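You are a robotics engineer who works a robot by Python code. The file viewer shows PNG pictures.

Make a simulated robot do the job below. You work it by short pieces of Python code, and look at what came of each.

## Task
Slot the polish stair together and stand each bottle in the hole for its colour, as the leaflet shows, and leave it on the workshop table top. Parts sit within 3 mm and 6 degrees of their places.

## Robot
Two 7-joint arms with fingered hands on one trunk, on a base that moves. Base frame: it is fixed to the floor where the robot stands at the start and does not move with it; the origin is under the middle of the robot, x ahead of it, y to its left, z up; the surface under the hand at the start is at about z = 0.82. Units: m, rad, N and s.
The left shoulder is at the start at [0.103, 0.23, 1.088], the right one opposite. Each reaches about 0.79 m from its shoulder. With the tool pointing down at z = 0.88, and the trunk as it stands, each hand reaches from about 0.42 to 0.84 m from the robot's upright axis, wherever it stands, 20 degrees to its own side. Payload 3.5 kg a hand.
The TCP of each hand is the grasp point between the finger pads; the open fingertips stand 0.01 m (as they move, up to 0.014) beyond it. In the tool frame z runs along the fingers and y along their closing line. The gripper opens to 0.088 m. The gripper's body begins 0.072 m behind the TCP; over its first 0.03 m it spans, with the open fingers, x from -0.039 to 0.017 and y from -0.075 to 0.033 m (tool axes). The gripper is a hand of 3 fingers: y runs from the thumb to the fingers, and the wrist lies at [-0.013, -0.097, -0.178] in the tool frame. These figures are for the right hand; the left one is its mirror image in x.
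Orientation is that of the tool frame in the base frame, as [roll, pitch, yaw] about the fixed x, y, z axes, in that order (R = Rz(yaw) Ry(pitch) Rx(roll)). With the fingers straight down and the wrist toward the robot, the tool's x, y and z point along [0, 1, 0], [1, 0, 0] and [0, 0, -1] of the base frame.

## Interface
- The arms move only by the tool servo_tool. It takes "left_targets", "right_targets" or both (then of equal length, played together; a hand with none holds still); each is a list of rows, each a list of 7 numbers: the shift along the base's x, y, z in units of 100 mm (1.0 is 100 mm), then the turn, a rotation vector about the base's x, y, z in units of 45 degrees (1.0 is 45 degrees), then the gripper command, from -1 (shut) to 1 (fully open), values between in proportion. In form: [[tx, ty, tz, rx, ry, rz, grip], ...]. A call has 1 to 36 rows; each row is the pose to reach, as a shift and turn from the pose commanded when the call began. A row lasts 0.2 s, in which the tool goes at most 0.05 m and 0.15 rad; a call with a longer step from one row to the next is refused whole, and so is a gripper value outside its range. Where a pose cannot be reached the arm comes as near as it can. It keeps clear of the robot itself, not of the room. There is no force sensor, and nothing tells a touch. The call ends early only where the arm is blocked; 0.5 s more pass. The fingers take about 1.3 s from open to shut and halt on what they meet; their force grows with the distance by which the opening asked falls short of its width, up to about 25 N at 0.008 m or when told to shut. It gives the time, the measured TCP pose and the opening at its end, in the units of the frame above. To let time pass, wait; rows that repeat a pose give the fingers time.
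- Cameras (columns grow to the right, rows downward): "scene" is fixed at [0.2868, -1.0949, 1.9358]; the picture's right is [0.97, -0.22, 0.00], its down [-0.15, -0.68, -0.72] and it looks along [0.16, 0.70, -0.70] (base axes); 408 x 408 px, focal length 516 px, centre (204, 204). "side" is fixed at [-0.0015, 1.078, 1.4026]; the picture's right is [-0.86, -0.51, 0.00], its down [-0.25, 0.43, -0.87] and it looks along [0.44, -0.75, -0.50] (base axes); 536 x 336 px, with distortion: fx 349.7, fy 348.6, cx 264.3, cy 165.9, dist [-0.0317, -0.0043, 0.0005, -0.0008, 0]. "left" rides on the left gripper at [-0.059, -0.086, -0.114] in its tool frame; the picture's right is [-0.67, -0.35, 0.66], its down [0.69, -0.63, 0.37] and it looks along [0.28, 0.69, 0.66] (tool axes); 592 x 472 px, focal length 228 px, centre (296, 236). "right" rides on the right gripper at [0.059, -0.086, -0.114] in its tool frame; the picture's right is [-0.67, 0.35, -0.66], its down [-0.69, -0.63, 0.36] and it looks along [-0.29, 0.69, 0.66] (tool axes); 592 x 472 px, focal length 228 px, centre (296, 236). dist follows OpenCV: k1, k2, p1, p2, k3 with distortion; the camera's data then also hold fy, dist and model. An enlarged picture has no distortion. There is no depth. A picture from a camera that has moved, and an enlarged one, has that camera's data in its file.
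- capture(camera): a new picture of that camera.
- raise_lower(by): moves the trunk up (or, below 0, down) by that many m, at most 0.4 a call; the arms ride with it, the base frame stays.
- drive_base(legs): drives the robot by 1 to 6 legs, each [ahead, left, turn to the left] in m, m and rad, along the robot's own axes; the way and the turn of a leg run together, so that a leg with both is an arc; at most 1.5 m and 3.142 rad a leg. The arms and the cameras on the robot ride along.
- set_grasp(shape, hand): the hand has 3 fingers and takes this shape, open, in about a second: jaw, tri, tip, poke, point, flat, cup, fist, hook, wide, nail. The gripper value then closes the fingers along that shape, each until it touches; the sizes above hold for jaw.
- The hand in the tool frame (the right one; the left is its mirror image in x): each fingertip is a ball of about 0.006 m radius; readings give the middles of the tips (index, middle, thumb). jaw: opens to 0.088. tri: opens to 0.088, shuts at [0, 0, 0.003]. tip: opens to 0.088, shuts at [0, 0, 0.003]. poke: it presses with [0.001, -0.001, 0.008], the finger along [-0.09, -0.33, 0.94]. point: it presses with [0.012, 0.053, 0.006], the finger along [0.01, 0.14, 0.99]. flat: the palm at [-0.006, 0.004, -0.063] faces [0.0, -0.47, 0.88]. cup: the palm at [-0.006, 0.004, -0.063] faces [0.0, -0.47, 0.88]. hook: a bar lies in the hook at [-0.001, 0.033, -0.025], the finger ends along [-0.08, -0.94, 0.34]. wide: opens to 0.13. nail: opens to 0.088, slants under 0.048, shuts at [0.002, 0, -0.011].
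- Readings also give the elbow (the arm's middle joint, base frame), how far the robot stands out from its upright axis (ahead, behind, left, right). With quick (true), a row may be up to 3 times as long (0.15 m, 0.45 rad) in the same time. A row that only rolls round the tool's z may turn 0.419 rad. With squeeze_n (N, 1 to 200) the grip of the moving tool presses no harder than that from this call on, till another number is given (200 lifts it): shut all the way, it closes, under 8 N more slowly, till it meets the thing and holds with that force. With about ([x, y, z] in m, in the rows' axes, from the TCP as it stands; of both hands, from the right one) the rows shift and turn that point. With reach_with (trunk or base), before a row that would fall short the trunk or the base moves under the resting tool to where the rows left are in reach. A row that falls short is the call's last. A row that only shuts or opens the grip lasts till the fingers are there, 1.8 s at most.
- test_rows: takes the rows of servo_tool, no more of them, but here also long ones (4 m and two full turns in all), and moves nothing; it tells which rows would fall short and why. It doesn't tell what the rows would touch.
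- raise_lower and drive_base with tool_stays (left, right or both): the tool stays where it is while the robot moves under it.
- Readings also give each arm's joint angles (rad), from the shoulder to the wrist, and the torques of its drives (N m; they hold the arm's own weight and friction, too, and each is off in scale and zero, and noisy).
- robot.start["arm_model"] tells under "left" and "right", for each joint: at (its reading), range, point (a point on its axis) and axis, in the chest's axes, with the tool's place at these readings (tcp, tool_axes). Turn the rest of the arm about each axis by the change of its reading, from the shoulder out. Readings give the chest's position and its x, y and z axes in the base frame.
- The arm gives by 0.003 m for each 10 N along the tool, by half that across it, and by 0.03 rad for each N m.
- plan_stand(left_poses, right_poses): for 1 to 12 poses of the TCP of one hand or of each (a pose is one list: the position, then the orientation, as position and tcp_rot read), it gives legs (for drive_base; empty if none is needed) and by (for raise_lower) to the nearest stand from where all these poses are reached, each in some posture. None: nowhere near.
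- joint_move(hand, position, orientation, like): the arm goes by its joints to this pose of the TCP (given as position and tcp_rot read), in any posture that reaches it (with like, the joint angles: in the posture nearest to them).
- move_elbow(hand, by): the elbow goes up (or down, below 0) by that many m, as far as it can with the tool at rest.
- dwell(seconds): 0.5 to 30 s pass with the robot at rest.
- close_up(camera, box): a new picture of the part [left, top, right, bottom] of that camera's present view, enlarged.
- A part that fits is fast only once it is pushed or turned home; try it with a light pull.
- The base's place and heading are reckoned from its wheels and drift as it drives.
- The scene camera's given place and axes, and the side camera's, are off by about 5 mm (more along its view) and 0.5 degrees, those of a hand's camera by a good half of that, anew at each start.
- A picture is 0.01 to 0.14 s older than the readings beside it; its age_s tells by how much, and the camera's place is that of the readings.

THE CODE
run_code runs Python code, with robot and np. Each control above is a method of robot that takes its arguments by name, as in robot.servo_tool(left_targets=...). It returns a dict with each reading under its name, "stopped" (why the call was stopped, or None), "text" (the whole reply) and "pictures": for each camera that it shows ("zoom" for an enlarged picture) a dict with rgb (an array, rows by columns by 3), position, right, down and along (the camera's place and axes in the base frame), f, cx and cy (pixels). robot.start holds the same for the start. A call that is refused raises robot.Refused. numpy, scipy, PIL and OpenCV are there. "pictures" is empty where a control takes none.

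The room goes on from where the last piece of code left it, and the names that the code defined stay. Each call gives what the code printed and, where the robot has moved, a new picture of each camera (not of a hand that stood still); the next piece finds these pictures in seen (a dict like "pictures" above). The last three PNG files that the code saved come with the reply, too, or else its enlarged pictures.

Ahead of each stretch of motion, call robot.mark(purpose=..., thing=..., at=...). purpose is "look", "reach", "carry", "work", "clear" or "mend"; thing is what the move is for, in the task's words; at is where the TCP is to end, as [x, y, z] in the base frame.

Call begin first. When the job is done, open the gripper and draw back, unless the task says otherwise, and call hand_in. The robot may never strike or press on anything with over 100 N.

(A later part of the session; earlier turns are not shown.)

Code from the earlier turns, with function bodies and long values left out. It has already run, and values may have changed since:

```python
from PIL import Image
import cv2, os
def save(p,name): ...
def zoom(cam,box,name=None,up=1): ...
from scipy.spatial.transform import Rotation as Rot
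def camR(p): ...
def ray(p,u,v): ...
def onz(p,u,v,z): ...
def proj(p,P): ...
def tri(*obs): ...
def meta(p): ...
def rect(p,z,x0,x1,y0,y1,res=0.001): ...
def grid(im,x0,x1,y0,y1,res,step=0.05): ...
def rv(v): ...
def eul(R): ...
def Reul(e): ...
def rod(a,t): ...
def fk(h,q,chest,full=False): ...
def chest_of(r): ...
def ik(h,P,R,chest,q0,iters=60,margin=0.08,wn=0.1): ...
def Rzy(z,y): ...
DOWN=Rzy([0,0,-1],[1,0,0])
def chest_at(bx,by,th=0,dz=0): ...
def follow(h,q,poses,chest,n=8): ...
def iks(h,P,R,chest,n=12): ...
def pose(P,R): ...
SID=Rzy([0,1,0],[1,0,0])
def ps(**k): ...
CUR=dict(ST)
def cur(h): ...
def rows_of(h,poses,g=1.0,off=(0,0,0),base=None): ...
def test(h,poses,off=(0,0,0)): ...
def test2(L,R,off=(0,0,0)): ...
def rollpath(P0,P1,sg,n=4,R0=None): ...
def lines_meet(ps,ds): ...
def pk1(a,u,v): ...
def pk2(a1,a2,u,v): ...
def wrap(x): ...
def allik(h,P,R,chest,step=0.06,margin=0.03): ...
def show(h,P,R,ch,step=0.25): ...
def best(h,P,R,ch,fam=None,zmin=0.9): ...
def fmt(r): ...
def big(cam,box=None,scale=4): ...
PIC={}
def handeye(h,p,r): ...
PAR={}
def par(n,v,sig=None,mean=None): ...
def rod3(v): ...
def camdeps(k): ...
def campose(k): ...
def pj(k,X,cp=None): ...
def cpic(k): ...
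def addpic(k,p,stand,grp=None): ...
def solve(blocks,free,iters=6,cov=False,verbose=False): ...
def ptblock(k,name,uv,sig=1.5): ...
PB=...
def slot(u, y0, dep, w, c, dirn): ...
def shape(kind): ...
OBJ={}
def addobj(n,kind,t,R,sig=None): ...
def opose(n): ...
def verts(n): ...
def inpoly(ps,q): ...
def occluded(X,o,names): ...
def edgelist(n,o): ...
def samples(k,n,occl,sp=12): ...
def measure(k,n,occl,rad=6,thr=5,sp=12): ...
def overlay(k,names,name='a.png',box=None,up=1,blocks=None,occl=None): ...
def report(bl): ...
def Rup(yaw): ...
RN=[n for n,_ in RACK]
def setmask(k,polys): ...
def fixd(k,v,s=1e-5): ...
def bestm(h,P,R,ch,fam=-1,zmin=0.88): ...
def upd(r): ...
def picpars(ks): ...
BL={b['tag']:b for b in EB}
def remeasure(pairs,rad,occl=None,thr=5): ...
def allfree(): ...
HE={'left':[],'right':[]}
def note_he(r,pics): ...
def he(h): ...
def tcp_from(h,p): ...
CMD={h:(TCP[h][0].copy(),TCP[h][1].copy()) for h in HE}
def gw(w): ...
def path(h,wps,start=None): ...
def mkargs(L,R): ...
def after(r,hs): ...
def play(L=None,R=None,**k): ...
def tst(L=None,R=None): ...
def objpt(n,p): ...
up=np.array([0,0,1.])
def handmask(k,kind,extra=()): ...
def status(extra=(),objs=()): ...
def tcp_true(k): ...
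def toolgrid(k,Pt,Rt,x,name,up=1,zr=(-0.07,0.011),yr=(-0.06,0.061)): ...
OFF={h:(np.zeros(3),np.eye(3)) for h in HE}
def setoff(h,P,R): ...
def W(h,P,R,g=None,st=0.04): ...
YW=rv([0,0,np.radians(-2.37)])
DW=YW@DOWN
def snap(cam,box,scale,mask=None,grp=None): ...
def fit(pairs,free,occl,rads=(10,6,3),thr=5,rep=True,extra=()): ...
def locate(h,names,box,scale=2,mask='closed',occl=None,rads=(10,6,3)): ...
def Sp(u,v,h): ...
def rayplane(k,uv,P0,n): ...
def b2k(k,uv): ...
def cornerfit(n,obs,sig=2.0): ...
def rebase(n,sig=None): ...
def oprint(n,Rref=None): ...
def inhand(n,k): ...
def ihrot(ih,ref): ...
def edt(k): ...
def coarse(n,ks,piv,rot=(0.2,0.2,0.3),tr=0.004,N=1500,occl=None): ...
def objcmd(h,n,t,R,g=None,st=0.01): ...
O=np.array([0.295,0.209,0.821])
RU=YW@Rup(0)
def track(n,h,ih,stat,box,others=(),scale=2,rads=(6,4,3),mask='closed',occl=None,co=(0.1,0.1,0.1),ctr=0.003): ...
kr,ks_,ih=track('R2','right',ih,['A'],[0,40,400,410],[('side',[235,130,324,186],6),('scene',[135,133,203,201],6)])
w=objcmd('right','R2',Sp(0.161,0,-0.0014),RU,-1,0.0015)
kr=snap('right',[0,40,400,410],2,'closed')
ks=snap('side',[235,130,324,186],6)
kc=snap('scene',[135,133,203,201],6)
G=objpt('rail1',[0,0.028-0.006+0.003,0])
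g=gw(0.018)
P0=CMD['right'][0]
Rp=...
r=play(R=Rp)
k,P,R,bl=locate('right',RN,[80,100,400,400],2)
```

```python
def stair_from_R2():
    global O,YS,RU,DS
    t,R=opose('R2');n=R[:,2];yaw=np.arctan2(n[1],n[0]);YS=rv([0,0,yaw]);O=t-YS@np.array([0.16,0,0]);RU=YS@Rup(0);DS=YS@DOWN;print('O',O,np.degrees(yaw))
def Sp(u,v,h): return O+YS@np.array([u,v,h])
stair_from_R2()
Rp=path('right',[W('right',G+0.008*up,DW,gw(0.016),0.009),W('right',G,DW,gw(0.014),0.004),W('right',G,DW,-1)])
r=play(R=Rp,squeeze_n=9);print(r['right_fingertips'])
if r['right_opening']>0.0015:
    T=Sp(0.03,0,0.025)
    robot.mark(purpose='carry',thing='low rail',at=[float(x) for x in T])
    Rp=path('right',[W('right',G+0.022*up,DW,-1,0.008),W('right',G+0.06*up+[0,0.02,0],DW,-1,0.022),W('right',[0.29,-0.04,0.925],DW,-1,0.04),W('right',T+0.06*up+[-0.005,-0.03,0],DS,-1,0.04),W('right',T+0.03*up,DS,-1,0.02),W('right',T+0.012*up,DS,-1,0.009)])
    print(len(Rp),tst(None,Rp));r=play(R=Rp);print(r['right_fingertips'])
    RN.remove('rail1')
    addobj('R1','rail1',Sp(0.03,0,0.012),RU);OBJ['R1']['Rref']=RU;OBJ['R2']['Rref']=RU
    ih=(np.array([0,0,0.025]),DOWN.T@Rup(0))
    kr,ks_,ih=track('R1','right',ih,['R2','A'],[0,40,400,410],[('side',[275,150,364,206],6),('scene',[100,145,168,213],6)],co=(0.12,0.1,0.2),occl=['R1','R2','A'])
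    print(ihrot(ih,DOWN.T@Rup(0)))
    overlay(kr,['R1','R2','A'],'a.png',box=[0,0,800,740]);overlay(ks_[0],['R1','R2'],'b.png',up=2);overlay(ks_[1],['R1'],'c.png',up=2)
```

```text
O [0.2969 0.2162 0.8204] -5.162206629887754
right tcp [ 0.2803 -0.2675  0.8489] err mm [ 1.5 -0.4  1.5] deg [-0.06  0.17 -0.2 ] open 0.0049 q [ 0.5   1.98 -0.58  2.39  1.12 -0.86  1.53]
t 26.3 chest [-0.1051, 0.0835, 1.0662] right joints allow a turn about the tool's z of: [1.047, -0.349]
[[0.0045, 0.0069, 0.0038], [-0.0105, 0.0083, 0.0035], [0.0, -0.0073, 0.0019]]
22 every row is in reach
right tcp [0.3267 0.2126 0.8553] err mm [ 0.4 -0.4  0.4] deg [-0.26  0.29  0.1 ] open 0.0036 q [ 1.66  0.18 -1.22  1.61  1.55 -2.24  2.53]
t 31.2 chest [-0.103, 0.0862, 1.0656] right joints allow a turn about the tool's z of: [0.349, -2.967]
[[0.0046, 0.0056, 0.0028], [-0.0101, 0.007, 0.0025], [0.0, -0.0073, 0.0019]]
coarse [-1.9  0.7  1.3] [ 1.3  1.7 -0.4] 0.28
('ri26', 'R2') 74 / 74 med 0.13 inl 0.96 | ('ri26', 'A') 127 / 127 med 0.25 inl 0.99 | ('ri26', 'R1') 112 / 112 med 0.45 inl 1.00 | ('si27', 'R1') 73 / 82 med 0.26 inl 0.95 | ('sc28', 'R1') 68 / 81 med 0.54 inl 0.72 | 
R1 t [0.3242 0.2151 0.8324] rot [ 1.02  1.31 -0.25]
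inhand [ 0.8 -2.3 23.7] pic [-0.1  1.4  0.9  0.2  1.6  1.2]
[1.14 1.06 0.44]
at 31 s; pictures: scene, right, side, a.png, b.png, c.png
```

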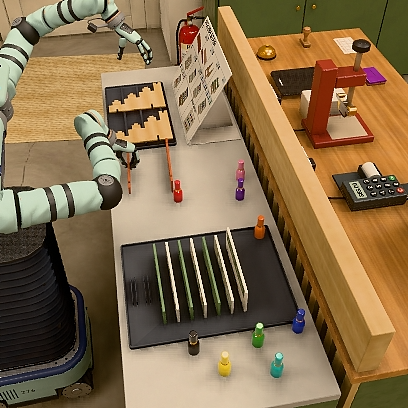

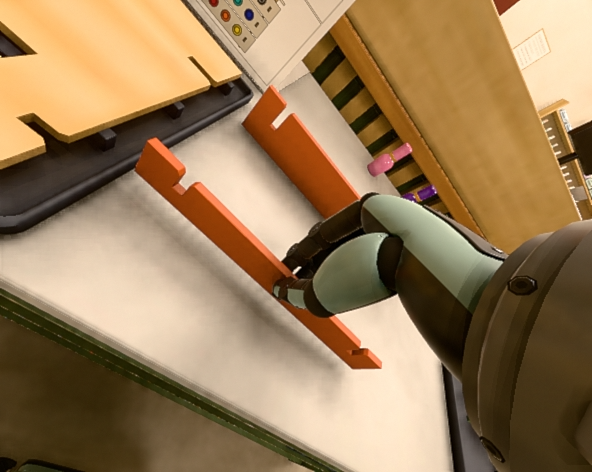

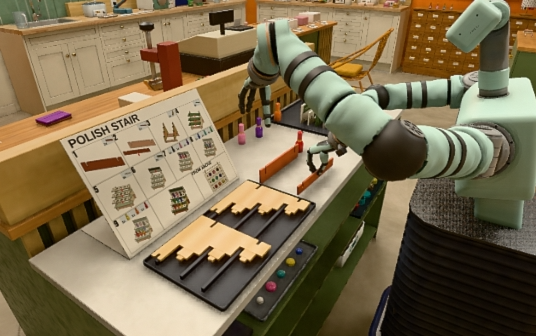

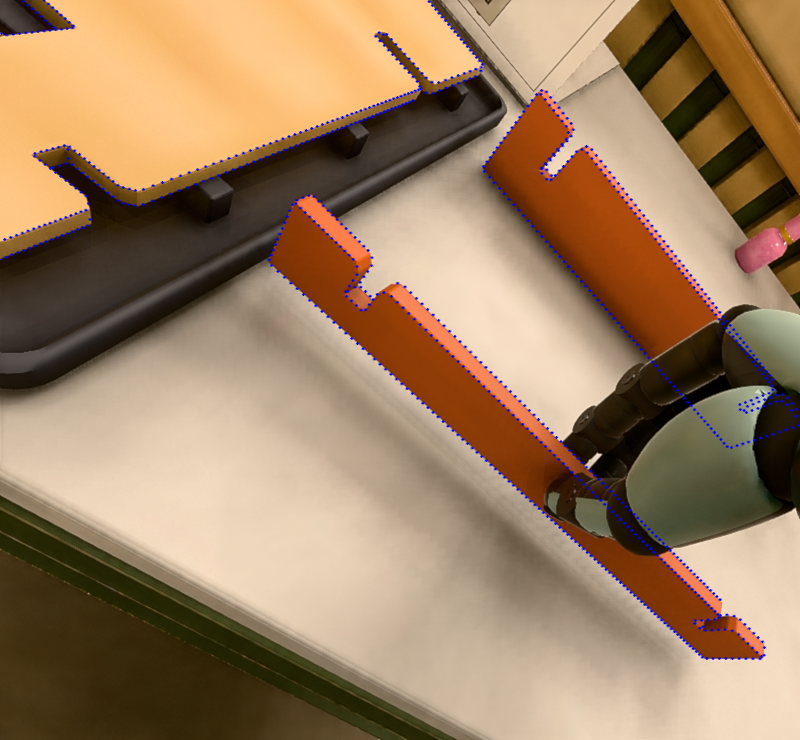

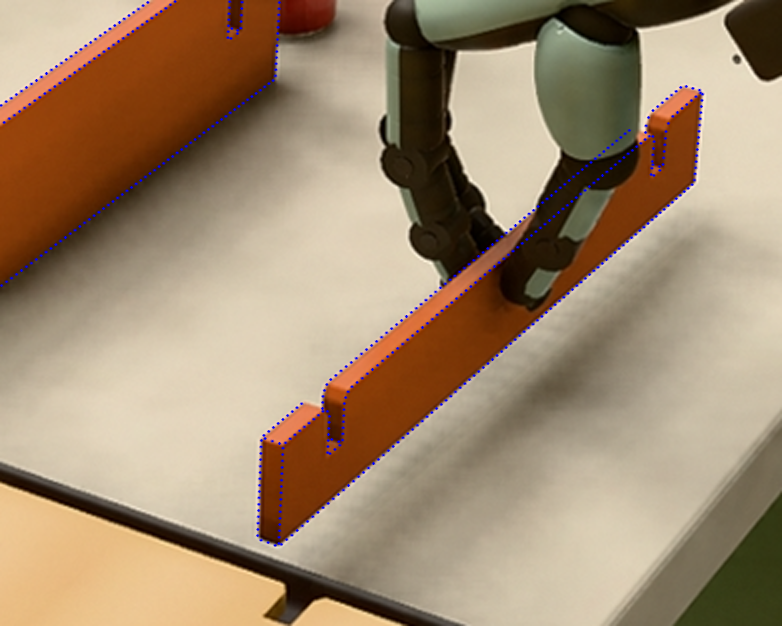

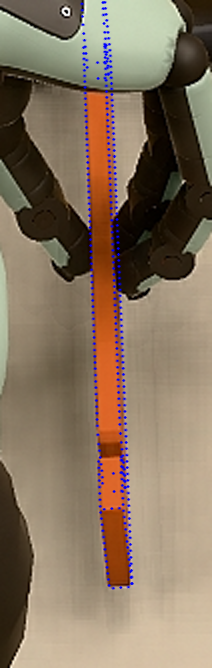

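```python
def srel(n,u,v,h,Rref):
    t,R=opose(n);d=YS.T@(t-O)-np.array([u,v,h]);a=np.degrees(YS.T@Rot.from_matrix(R@Rref.T).as_rotvec());print(n,'stair err mm',(d*1000).round(2),'deg',a.round(2));return d,a
r=play(R=path('right',[objcmd('right','R1',Sp(0.03,0,0.0025),RU,-1,0.003)]))
kr,ks_,ih=track('R1','right',ih,['R2','A'],[0,40,400,410],[('side',[275,150,364,206],6),('scene',[100,145,168,213],6)],co=(0.05,0.05,0.05),ctr=0.002,occl=['R1','R2','A'])
srel('R1',0.03,0,0,RU);
```

```text
right tcp [0.3283 0.213  0.8461] err mm [-0.2  1.2  0.7] deg [-0.23  0.08 -0.15] open 0.0036 q [ 1.66  0.18 -1.25  1.6   1.51 -2.23  2.52]
t 32.3 chest [-0.1031, 0.0862, 1.0656] right joints allow a turn about the tool's z of: [0.349, -2.967]
coarse [-0.1 -0.1 -0.1] [-0.  -0.1  0. ] 0.25
('ri29', 'R2') 78 / 78 med 0.15 inl 0.97 | ('ri29', 'A') 113 / 114 med 0.24 inl 0.98 | ('ri29', 'R1') 112 / 112 med 0.37 inl 0.99 | ('si30', 'R1') 70 / 82 med 0.27 inl 0.94 | ('sc31', 'R1') 65 / 82 med 0.43 inl 0.91 | 
R1 t [0.3274 0.2135 0.8229] rot [ 0.05 -0.11 -0.18]
inhand [ 0.8 -2.5 23.6] pic [ 1.4 -0.   0.7 -0.8  3.9  0.6]
R1 stair err mm [0.6  0.07 2.45] deg [ 0.06 -0.11 -0.18]
at 32 s; pictures: scene, right, side, 223_zoom.png, 224_zoom.png, 225_zoom.png
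```

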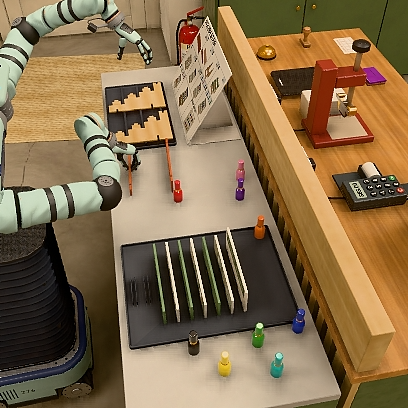

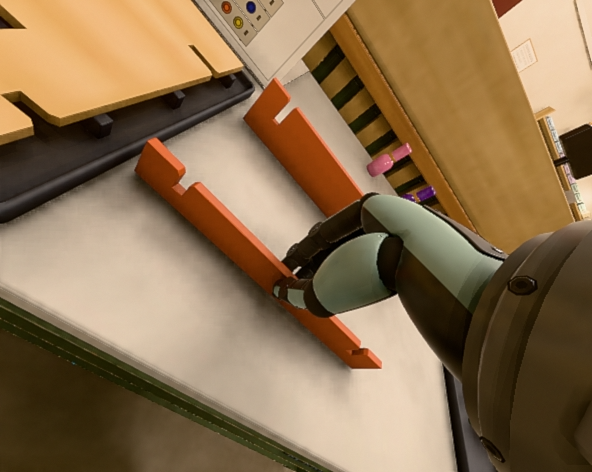

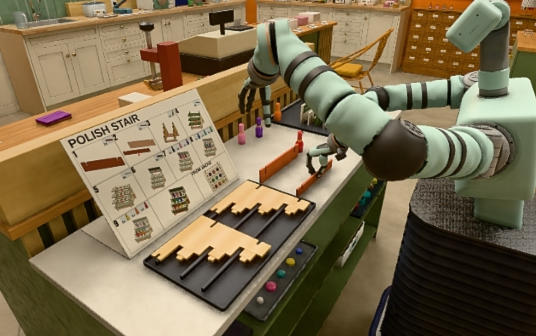

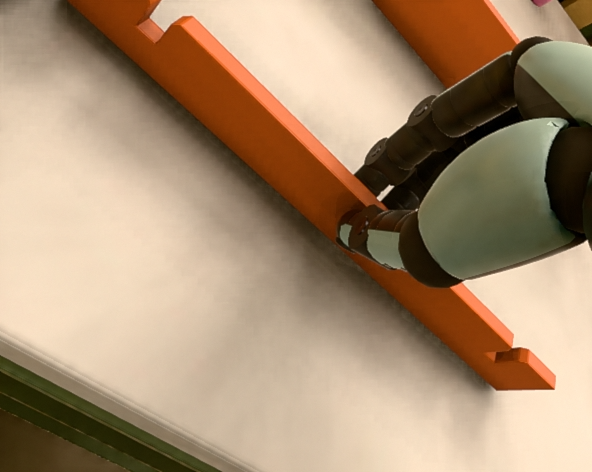

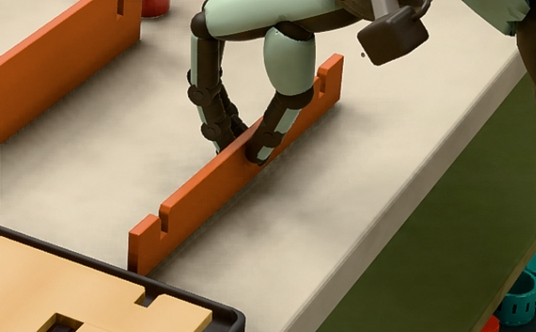

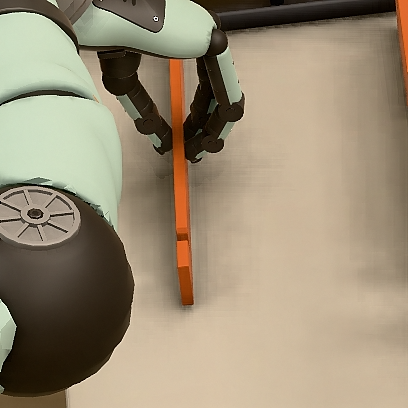

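```python
w=objcmd('right','R1',Sp(0.0301,0,-0.001),RU,-1,0.0015)
r=play(R=path('right',[w]))
robot.mark(purpose='clear',thing='low rail',at=[float(x) for x in w[0]+0.03*up])
def release(h,w,ws=(0.007,0.011,0.016),lift=None):
    return [(w[0],w[1],gw(x)) for x in ws]+[(w[0]+np.array(l),w[1],gw(ws[-1]+0.002)) for l in (lift or [])]
r=play(R=release('right',w,lift=[0.008*up,0.03*up]))
def static(n,ks,t,R,stat,occl,co=(0.01,0.01,0.05),ctr=0.003,sig=None):
    OBJ[n]['t0']=np.array(t,float);OBJ[n]['R0']=R;par('o_'+n,np.zeros(6),[0.02]*3+[0.3]*3)
    hk=[k for k in ks if PIC[k]['cam'] in HE]
    for k in hk:
        if stat: fit([(k,s) for s in stat],['pic_'+PIC[k]['grp']],occl,(10,6,3),rep=False)
    if co: coarse(n,ks,np.array(t,float),co,ctr,500,occl)
    bl,C=fit([(k,s) for k in hk for s in stat]+[(k,n) for k in ks],['o_'+n]+['pic_'+PIC[k]['grp'] for k in hk],occl,(6,4,3));oprint(n)
kr=snap('right',[0,40,400,410],2,'closed');ks=snap('side',[245,135,345,200],6);kc=snap('scene',[112,133,182,201],6)
static('R1',[kr,ks,kc],Sp(0.03,0,0),RU,['R2','A'],['R1','R2','A']);srel('R1',0.03,0,0,RU)
overlay(kr,['R1','R2','A'],'a.png',box=[0,0,800,740]);overlay(ks,['R1','R2'],'b.png',up=2);overlay(kc,['R1','R2'],'c.png',up=2)
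```

```text
right tcp [0.3289 0.2132 0.8442] err mm [0.8 1.4 2.2] deg [-0.1  -0.11  0.2 ] open 0.0036 q [ 1.65  0.18 -1.25  1.6   1.49 -2.22  2.51]
t 33.2 chest [-0.1035, 0.086, 1.0657] right joints allow a turn about the tool's z of: [0.349, -2.967]
right tcp [0.3294 0.2129 0.8716] err mm [ 1.4  1.  -0.4] deg [-0.14 -0.02  0.09] open 0.0198 q [ 1.71  0.19 -1.22  1.61  1.58 -2.27  2.53]
t 35.3 chest [-0.1033, 0.0862, 1.0656] right joints allow a turn about the tool's z of: [0.524, -2.967]
coarse [0.4 0.5 0. ] [-0.  -0.6 -0.2] 0.15
('ri32', 'R2') 69 / 69 med 0.16 inl 1.00 | ('ri32', 'A') 133 / 133 med 0.23 inl 1.00 | ('ri32', 'R1') 114 / 114 med 0.28 inl 1.00 | ('si33', 'R1') 75 / 82 med 0.31 inl 0.96 | ('sc34', 'R1') 79 / 83 med 0.30 inl 0.90 | 
R1 t [0.3272 0.2138 0.8204] rot [-0.05 -0.51 -0.13]
R1 stair err mm [ 0.4   0.32 -0.06] deg [-0.   -0.52 -0.13]
at 35 s; pictures: scene, right, side, a.png, b.png, c.png
```

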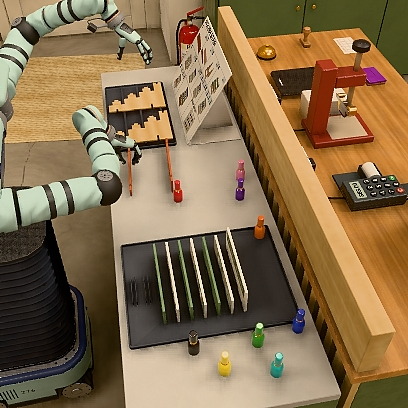

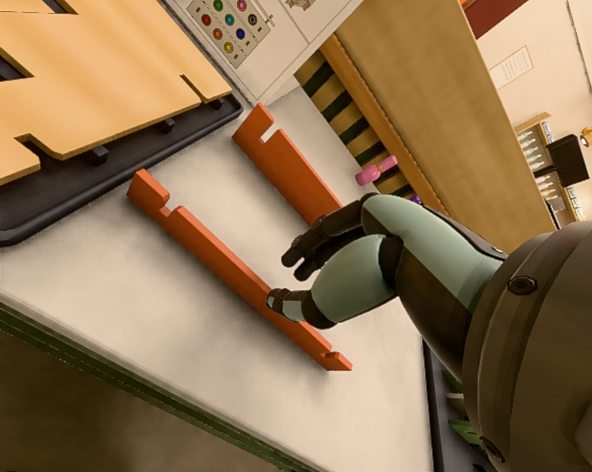

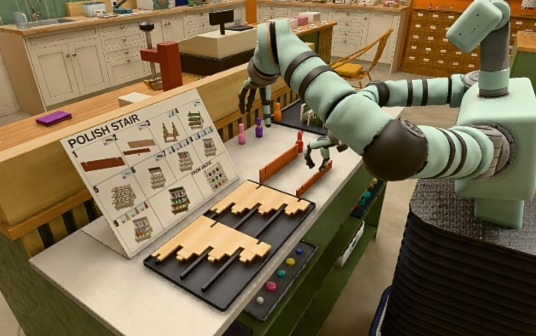

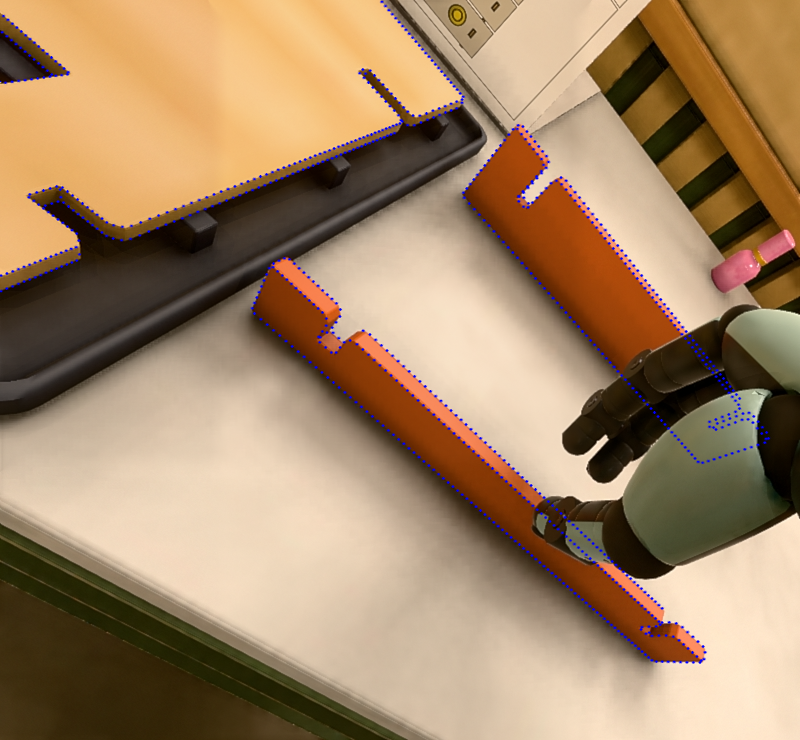

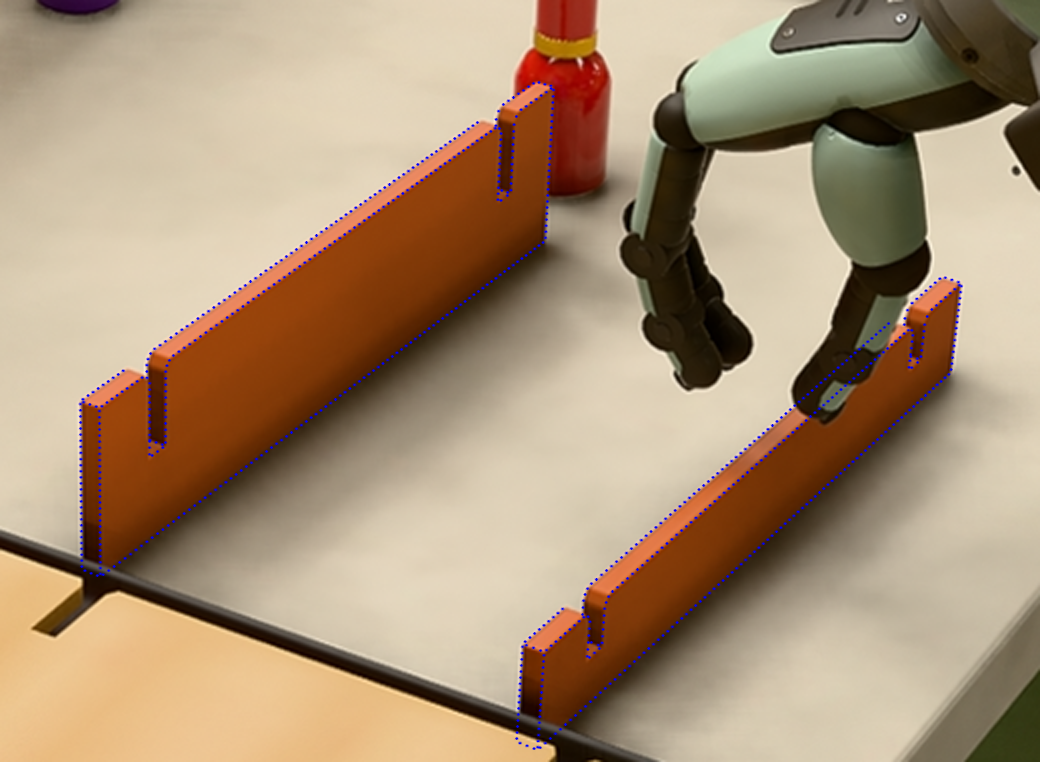

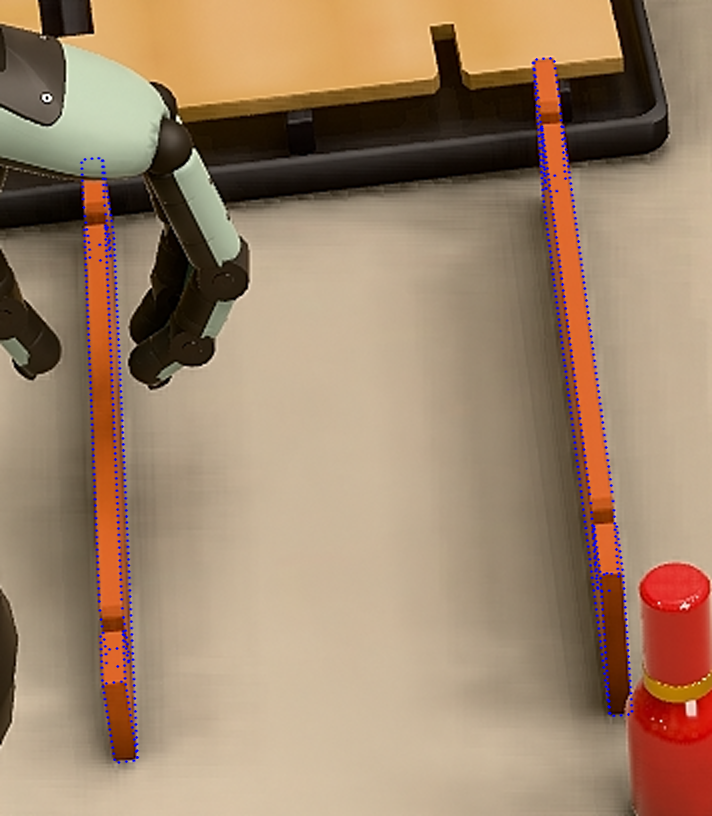

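```python
rebase('R1',[0.02,0.02,0.02,0.0005,0.0005,0.1]);OBJ['R1']['R0']=RU
for k in (kr,ks,kc): remeasure([(k,'R1'),(k,'R2')],3,['R1','R2','A'])
remeasure([(kr,'A')],3,['R1','R2','A'])
C=solve(list(BL.values())+PB,allfree(),3,cov=True);status(['pic_'+kr],['R1','R2','A','B']);stair_from_R2();srel('R1',0.03,0,0,RU)
def rectl(k,n,zl,xr,yr,res=0.0002,step=0.01,gam=0.6):
    t,R=opose(n);xs=np.arange(xr[0],xr[1],res);ys=np.arange(yr[1],yr[0],-res);X,Y=np.meshgrid(xs,ys)
    uv=pj(k,np.stack([X.ravel(),Y.ravel(),np.full(X.size,zl)],1)@R.T+t).reshape(X.shape+(2,)).astype(np.float32)-0.5
    im=cv2.remap(PIC[k]['rgb'],uv[...,0],uv[...,1],cv2.INTER_CUBIC);im=(255*(im/255.)**gam).astype(np.uint8)
    for x in np.arange(np.ceil(xr[0]/step)*step,xr[1],step):
        c=int(round((x-xr[0])/res));cv2.line(im,(c,0),(c,im.shape[0]),(0,255,255),1);cv2.putText(im,'%d'%round(x*1000),(c+2,12),0,0.4,(255,0,0),1)
    for y in np.arange(np.ceil(yr[0]/step)*step,yr[1],step):
        c=int(round((yr[1]-y)/res));cv2.line(im,(0,c),(im.shape[1],c),(0,255,255),1);cv2.putText(im,'%d'%round(y*1000),(2,c-2),0,0.4,(255,0,0),1)
    return im
Image.fromarray(rectl('l2','A',-0.003,(0.09,0.27),(0.06,0.2))).save('a.png')
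Image.fromarray(rectl('sc0','A',-0.008,(0.09,0.27),(-0.03,0.15))).save('b.png')
Image.fromarray(rectl('l0','A',-0.008,(0.13,0.27),(-0.03,0.08))).save('c.png')
```

```text
cam_scene [ 0.72 -4.68  2.45 -6.48 -6.45  3.72  0.07] +- [2.02 1.58 1.45 0.78 1.16 1.35 0.49]
cam_side [-2.81 -1.82  0.29 -1.    1.28 -0.1  -0.02] +- [1.99 1.57 1.35 0.92 1.33 1.12 0.48]
cam_left [ 1.82 -0.08  1.9  -6.19  0.26  6.4  -0.19] +- [1.28 1.24 1.37 1.65 1.61 1.58 0.47]
cam_right [-2.1   0.18 -2.1   1.07  7.04 -3.51 -0.02] +- [1.23 1.2  1.28 1.54 1.37 1.36 0.45]
pic_ri32 [-0.22  0.75  1.11 -1.33  0.25  2.46] +- [0.6  0.56 0.55 1.3  1.33 1.13]
R1 [0.327  0.2137 0.8205] [-0.   -0.   -0.14] [1.2 1.1 1.2 0.5 0.5 1.5]
R2 [0.4563 0.2017 0.8202] [-0.01 -0.01 -0.01] [1.2 1.1 1.2 0.5 0.5 1.4]
A [0.2834 0.3514 0.8406] [ 0.02  0.08 -2.44] [1.2 1.1 1.3 1.2 1.3 1.4]
B [0.292  0.5514 0.8406] [ 0.05  0.1  -2.42] [1.4 1.2 1.3 1.2 1.3 1.5]
O [0.2969 0.2161 0.8202] -5.176699006648354
R1 stair err mm [0.21 0.33 0.26] deg [-0.   -0.   -0.13]
at 35 s; pictures: a.png, b.png, c.png
```

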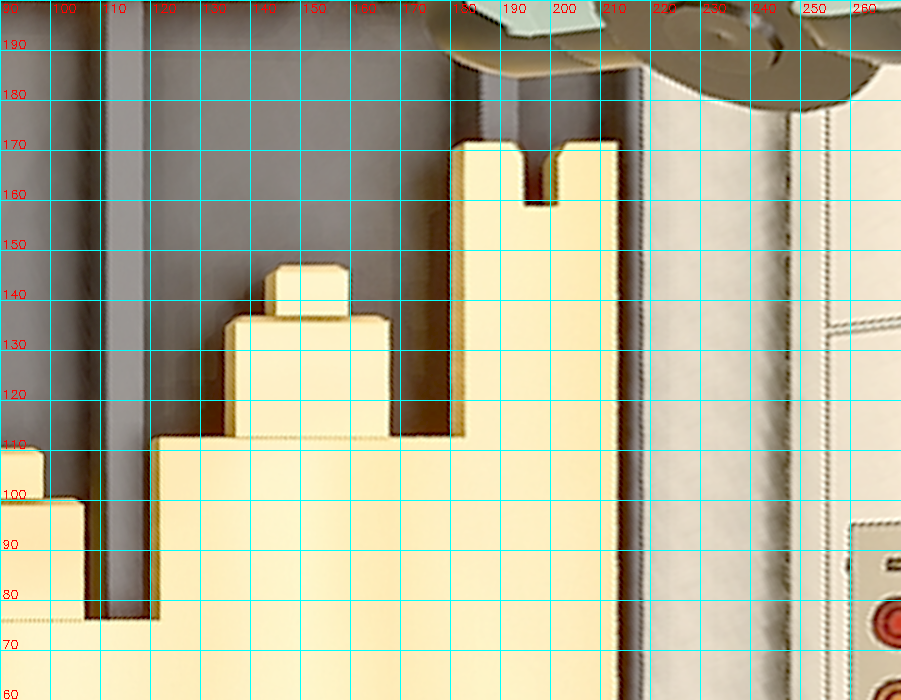

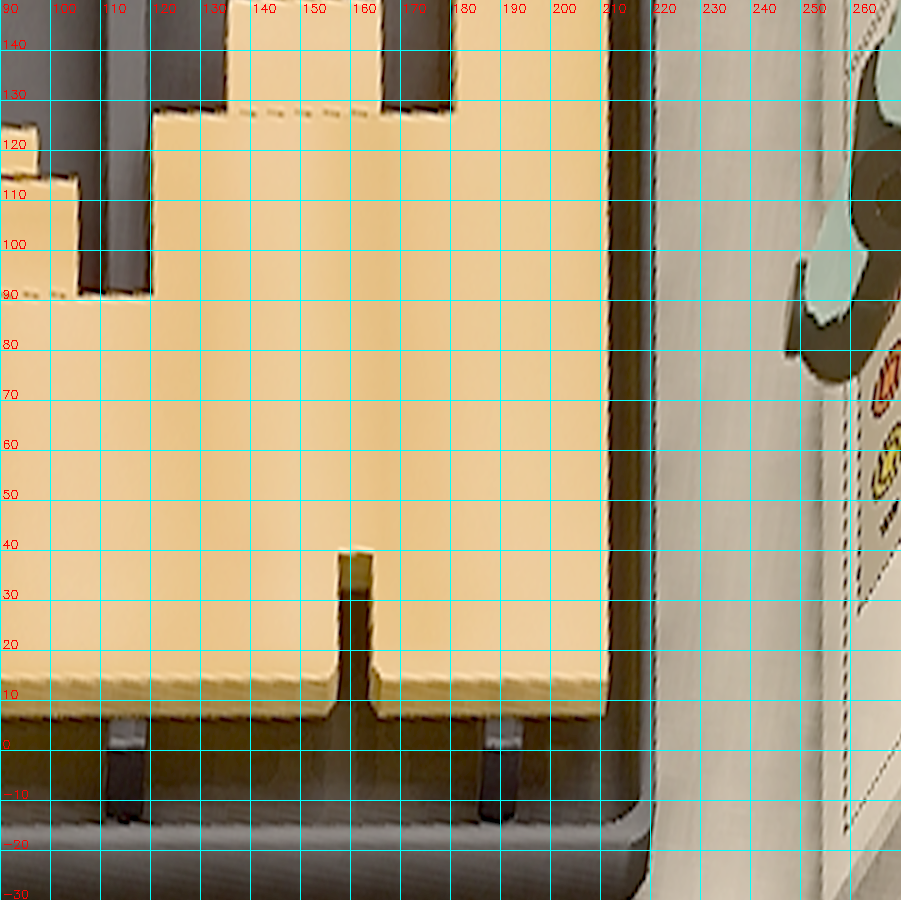

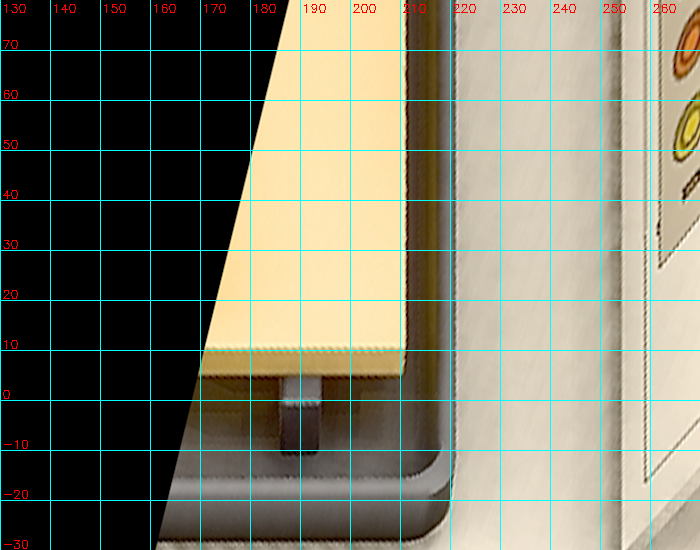

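```python
def side_grasp(n,dz=0.0,du=0.0):
    t,R=opose(n);yaw=np.arctan2(R[1,0],R[0,0]);return objpt(n,[0.1725+du,0.1245,0])+up*(0.003+dz),rv([0,0,yaw])@DOWN
GA,RA=side_grasp('A');print(GA)
robot.mark(purpose='reach',thing='first side',at=[float(x) for x in GA])
P0=CMD['right'][0];g=gw(0.0135)
Rp=path('right',[(P0+[0.0,-0.02,0.05],DS,g,0.03),(np.array([0.335,0.0,0.985]),DW,g,0.045),(np.array([0.348,-0.27,0.99]),DW,g,0.045)])
Lp=path('left',[(CMD['left'][0],CMD['left'][1],1),W('left',GA+0.10*up+[-0.01,0,0],RA,gw(0.083),0.022),W('left',GA+0.028*up,RA,gw(0.080),0.018)])
print(len(Lp),len(Rp),tst(Lp,Rp))
def pivot(n,G,Rg,angs,lift,slide):
    t,R=opose(n);ax=R[:,0].copy();ax[2]=0;ax/=np.linalg.norm(ax);hy=np.cross(up,ax);pv=objpt(n,[0.1725,0,-0.003]);out=[]
    for a in angs:
        D=rv(ax*a);out.append((pv+D@(G-pv)+up*lift(a)+hy*slide(a),D@Rg))
    return out
pv=pivot('A',GA,RA,np.radians([0,20,40,60,75,90]),lambda a:max(0,a-0.9)*0.06,lambda a:0.004*a)
SS=YS@SID
LL=[(GA+0.03*up,RA,0.8)]+[(p,R,0.5) for p,R in pv]+[(Sp(0.1725,0.085-0.003,0.1245+0.062),SS,0.5),(Sp(0.1725,0.085-0.003,0.1245),SS,0.5),(Sp(0.1725,0.085-0.04,0.1245),SS,0.5)]
print(tst(LL,[Rp[-1]]))
```

```text
[0.4611 0.4685 0.8434]
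14 14 every row is in reach
every row is in reach
at 35 s; pictures: scene, side
```

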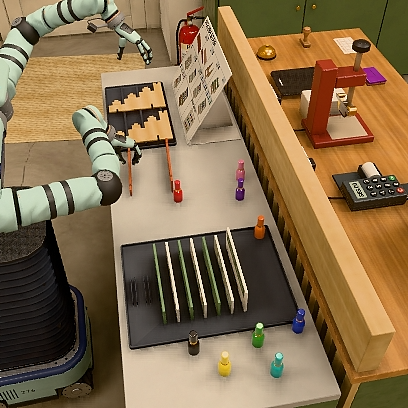

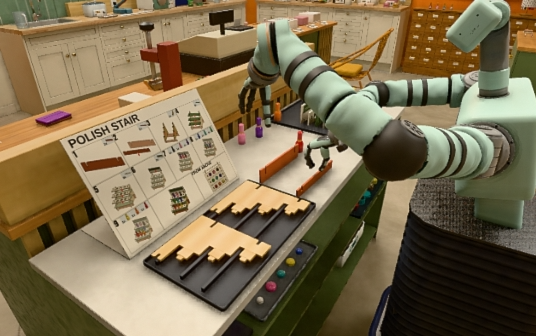

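```python
r=play(Lp,Rp);print(r['left_fingertips'])
k,P,R,bl=locate('left',['A','B'],[170,100,592,472],2,'open');setoff('left',P,R);print((P-GA)*1000)
overlay(k,['A','B'],'a.png',box=[0,0,900,800])
```

```text
left tcp [0.465  0.4686 0.8721] err mm [ 0.8 -0.3  1.4] deg [0.04 0.16 0.11] open 0.0773 q [ 1.43  1.5  -1.29  1.63  1.61 -0.93  0.82]
right tcp [ 0.3494 -0.2681  0.9902] err mm [1.4 1.9 0.2] deg [-0.08 -0.01 -0.06] open 0.0134 q [ 0.72  1.39  0.06  2.09  1.87 -1.96  1.36]
t 39.0 chest [-0.1052, 0.0847, 1.067] left joints allow a turn about the tool's z of: [1.571, -2.269] right joints allow a turn about the tool's z of: [1.047, -1.571]
[[-0.005, 0.0461, 0.0033], [0.0089, 0.0455, 0.003], [0.0007, -0.0466, 0.0017]]
('le35', 'A') 170 / 170 med 0.22 inl 1.00 | ('le35', 'B') 83 / 84 med 0.25 inl 0.99 | 
le35 true tcp [0.4633 0.4685 0.8714] rot vs cmd [-0.09  0.16  0.03] pic [-1.8  0.3 -0.6 -2.1  0.1 -1.4] +- [0.2 0.1 0.1 0.7 1.3 0.5]
off left [ 0.9  0.4 -0.7] [-0.16  0.09  0.03]
[ 2.2357  0.0399 28.0325]
at 39 s; pictures: scene, right, left, side, a.png
```

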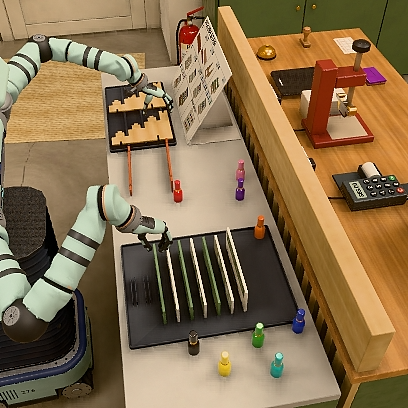

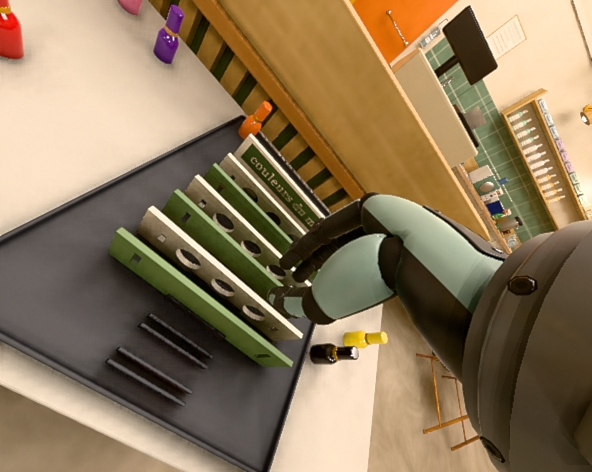

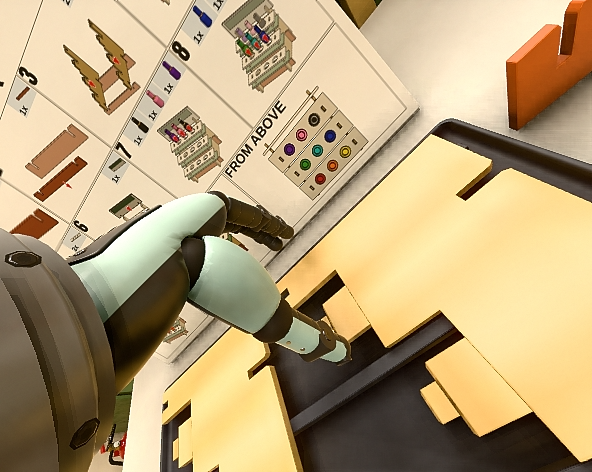

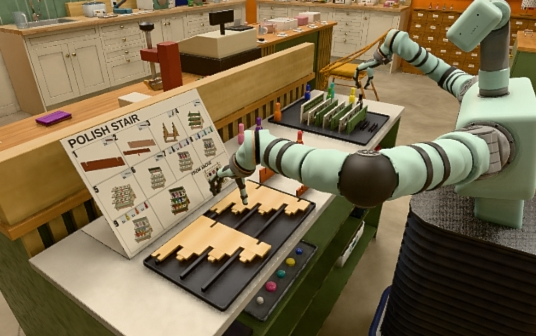

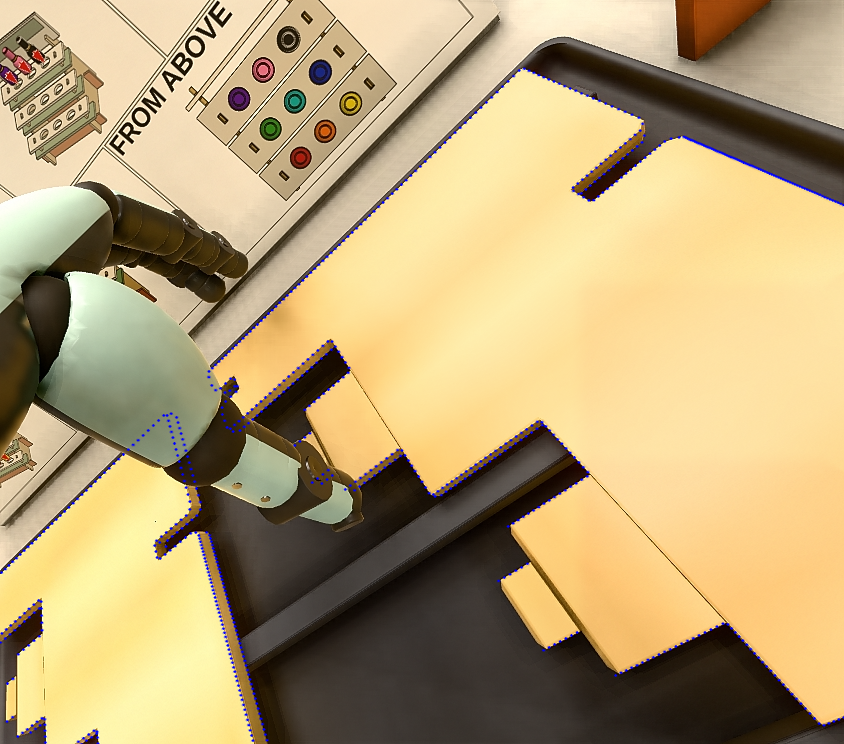

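```python
def tipsover(k,h,P,R,name,up_=1,tips=None,drop=None):
    im=cv2.resize(PIC[k]['rgb'],None,fx=up_,fy=up_,interpolation=cv2.INTER_CUBIC);im=(255*(im/255.)**0.7).astype(np.uint8)
    for tp in (tips if tips is not None else CUR[h+'_fingertips']):
        X=R@np.array(tp)+P;u=pj(k,X)[0]*up_;d=np.linalg.norm(X-campose(k)[0]);rr=0.006/d*PIC[k]['f']*up_
        cv2.circle(im,tuple((u*16).astype(int).tolist()),int(rr*16),(255,0,0),1,cv2.LINE_AA,4)
    Image.fromarray(im).save(name)
kf=snap('left',[262,210,362,375],6,None,k);ks=snap('side',[190,165,279,221],6);kc=snap('scene',[125,72,193,140],6)
tipsover(kf,'left',P,R,'a.png');tipsover(ks,'left',P,R,'b.png',2.5);tipsover(kc,'left',P,R,'c.png',2.5)
```

```text
at 39 s; pictures: a.png, b.png, c.png
```

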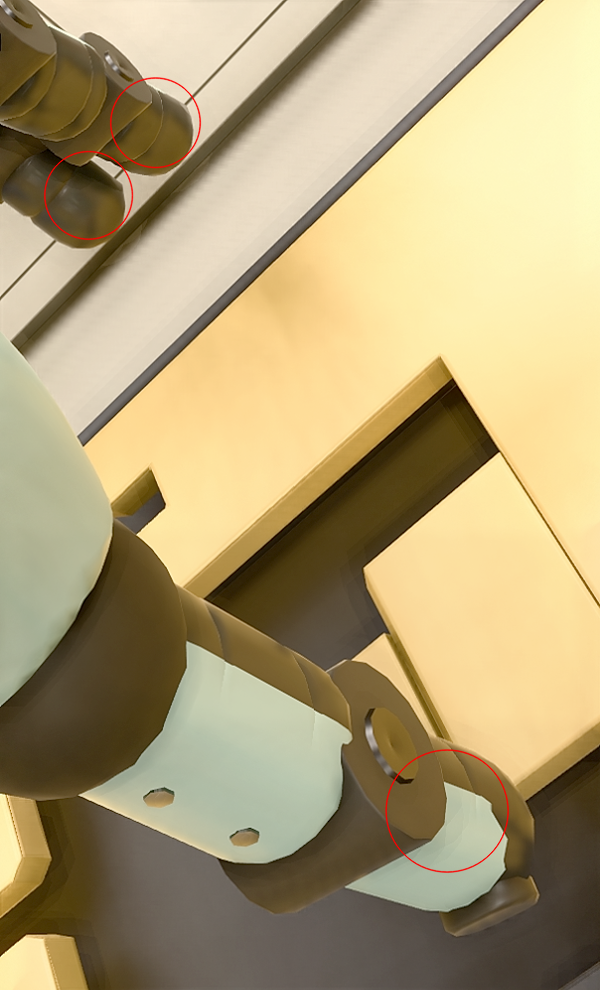

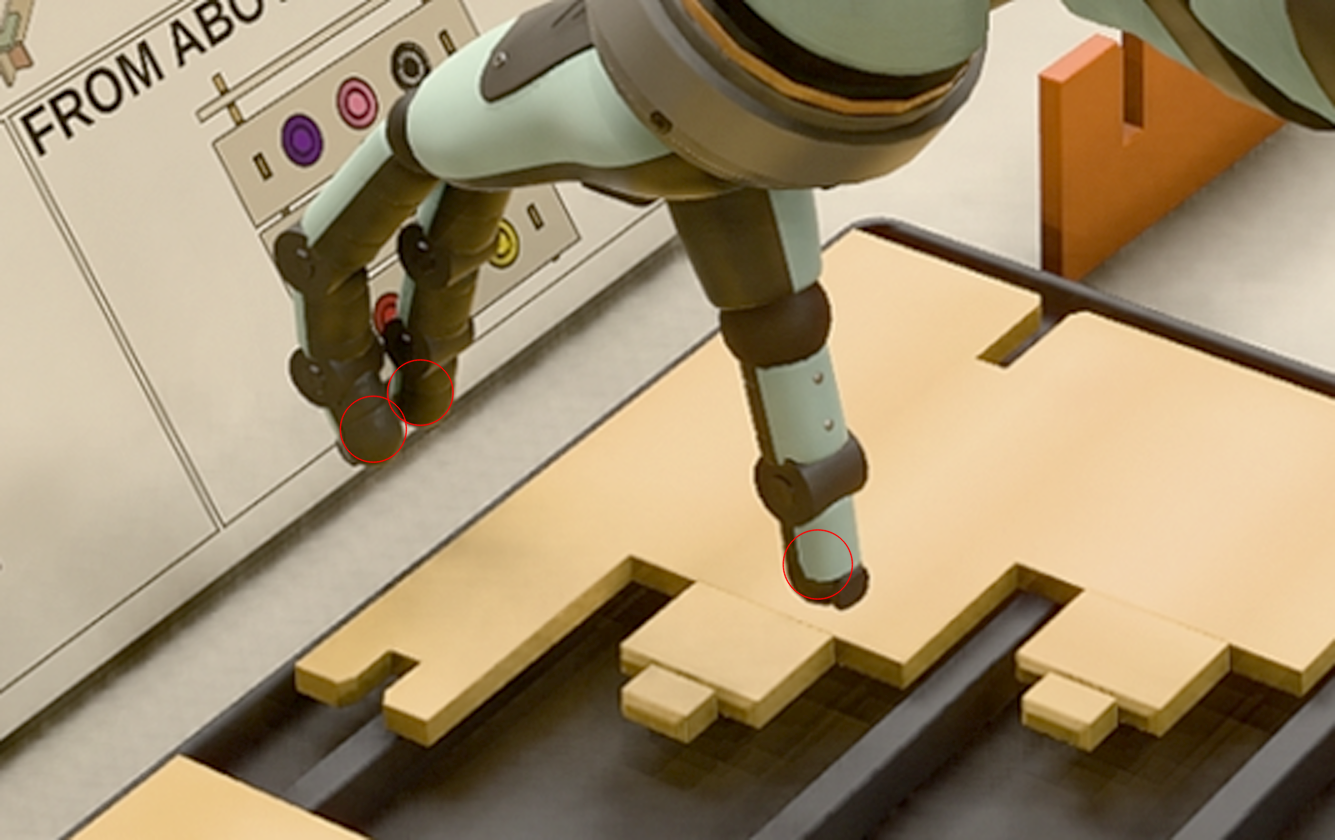

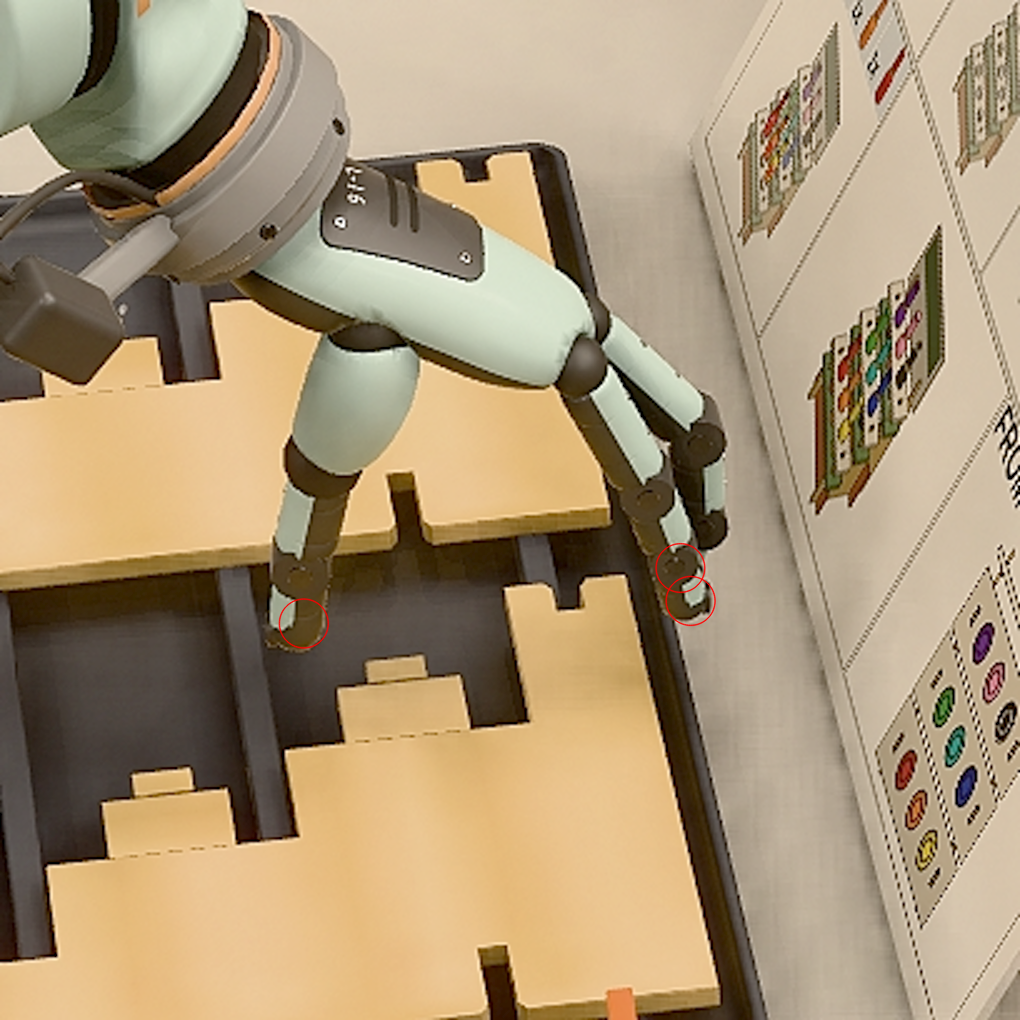

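```python
GA,RA=side_grasp('A',-0.0005,0.0008)
r=play(L=path('left',[W('left',GA+0.011*up,RA,None,0.006)]))
k,P,R,bl=locate('left',['A','B'],[250,110,546,346],2,'open');setoff('left',P,R);print((P-GA)*1000,r['left_fingertips'])
e=(P-GA)*1000
if abs(e[0])<1.6 and abs(e[1])<2:
    r=play(L=path('left',[W('left',GA,RA,None,0.004)]))
    k,P,R,bl=locate('left',['A','B'],[250,110,546,346],2,'open');setoff('left',P,R);print((P-GA)*1000,r['left_fingertips'])
    ks=snap('side',[190,170,279,226],6);kc=snap('scene',[125,78,193,146],6)
    tipsover(ks,'left',P,R,'b.png',2.5);tipsover(kc,'left',P,R,'c.png',2.5)
```

```text
left tcp [0.4619 0.4689 0.8543] err mm [-0.8  0.   1.2] deg [0.19 0.33 0.13] open 0.0773 q [ 1.4   1.49 -1.3   1.64  1.55 -0.9   0.84]
t 40.0 chest [-0.1051, 0.0848, 1.067] left joints allow a turn about the tool's z of: [1.571, -1.745]
('le39', 'A') 124 / 124 med 0.21 inl 1.00 | 
le39 true tcp [0.4613 0.4677 0.8544] rot vs cmd [0.1  0.32 0.1 ] pic [-0.6 -0.9  0.2 -1.7 -0.1 -0.6] +- [0.2 0.2 0.2 1.4 1.6 0.9]
off left [ 1.4  1.2 -1.3] [-0.33 -0.08  0.1 ]
[-0.5175 -0.7531 11.5336] [[-0.005, 0.0461, 0.0033], [0.0089, 0.0455, 0.003], [0.0007, -0.0466, 0.0017]]
left tcp [0.4624 0.4678 0.8434] err mm [-0.9 -1.8  1.8] deg [0.21 0.2  0.14] open 0.0773 q [ 1.38  1.48 -1.3   1.63  1.52 -0.87  0.84]
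t 41.1 chest [-0.1057, 0.0842, 1.0672] left joints allow a turn about the tool's z of: [1.571, -1.745]
('le40', 'A') 114 / 114 med 0.28 inl 1.00 | 
le40 true tcp [0.4619 0.468  0.8441] rot vs cmd [0.2  0.12 0.13] pic [-0.7  0.2  0.6 -0.3 -1.3 -0.2] +- [0.2 0.2 0.2 1.5 1.6 1. ]
off left [ 1.4  1.6 -2.4] [-0.13 -0.19  0.13]
[ 0.0392 -0.4617  1.1656] [[-0.005, 0.0461, 0.0033], [0.0089, 0.0455, 0.003], [0.0007, -0.0466, 0.0017]]
at 41 s; pictures: scene, left, side, b.png, c.png
```

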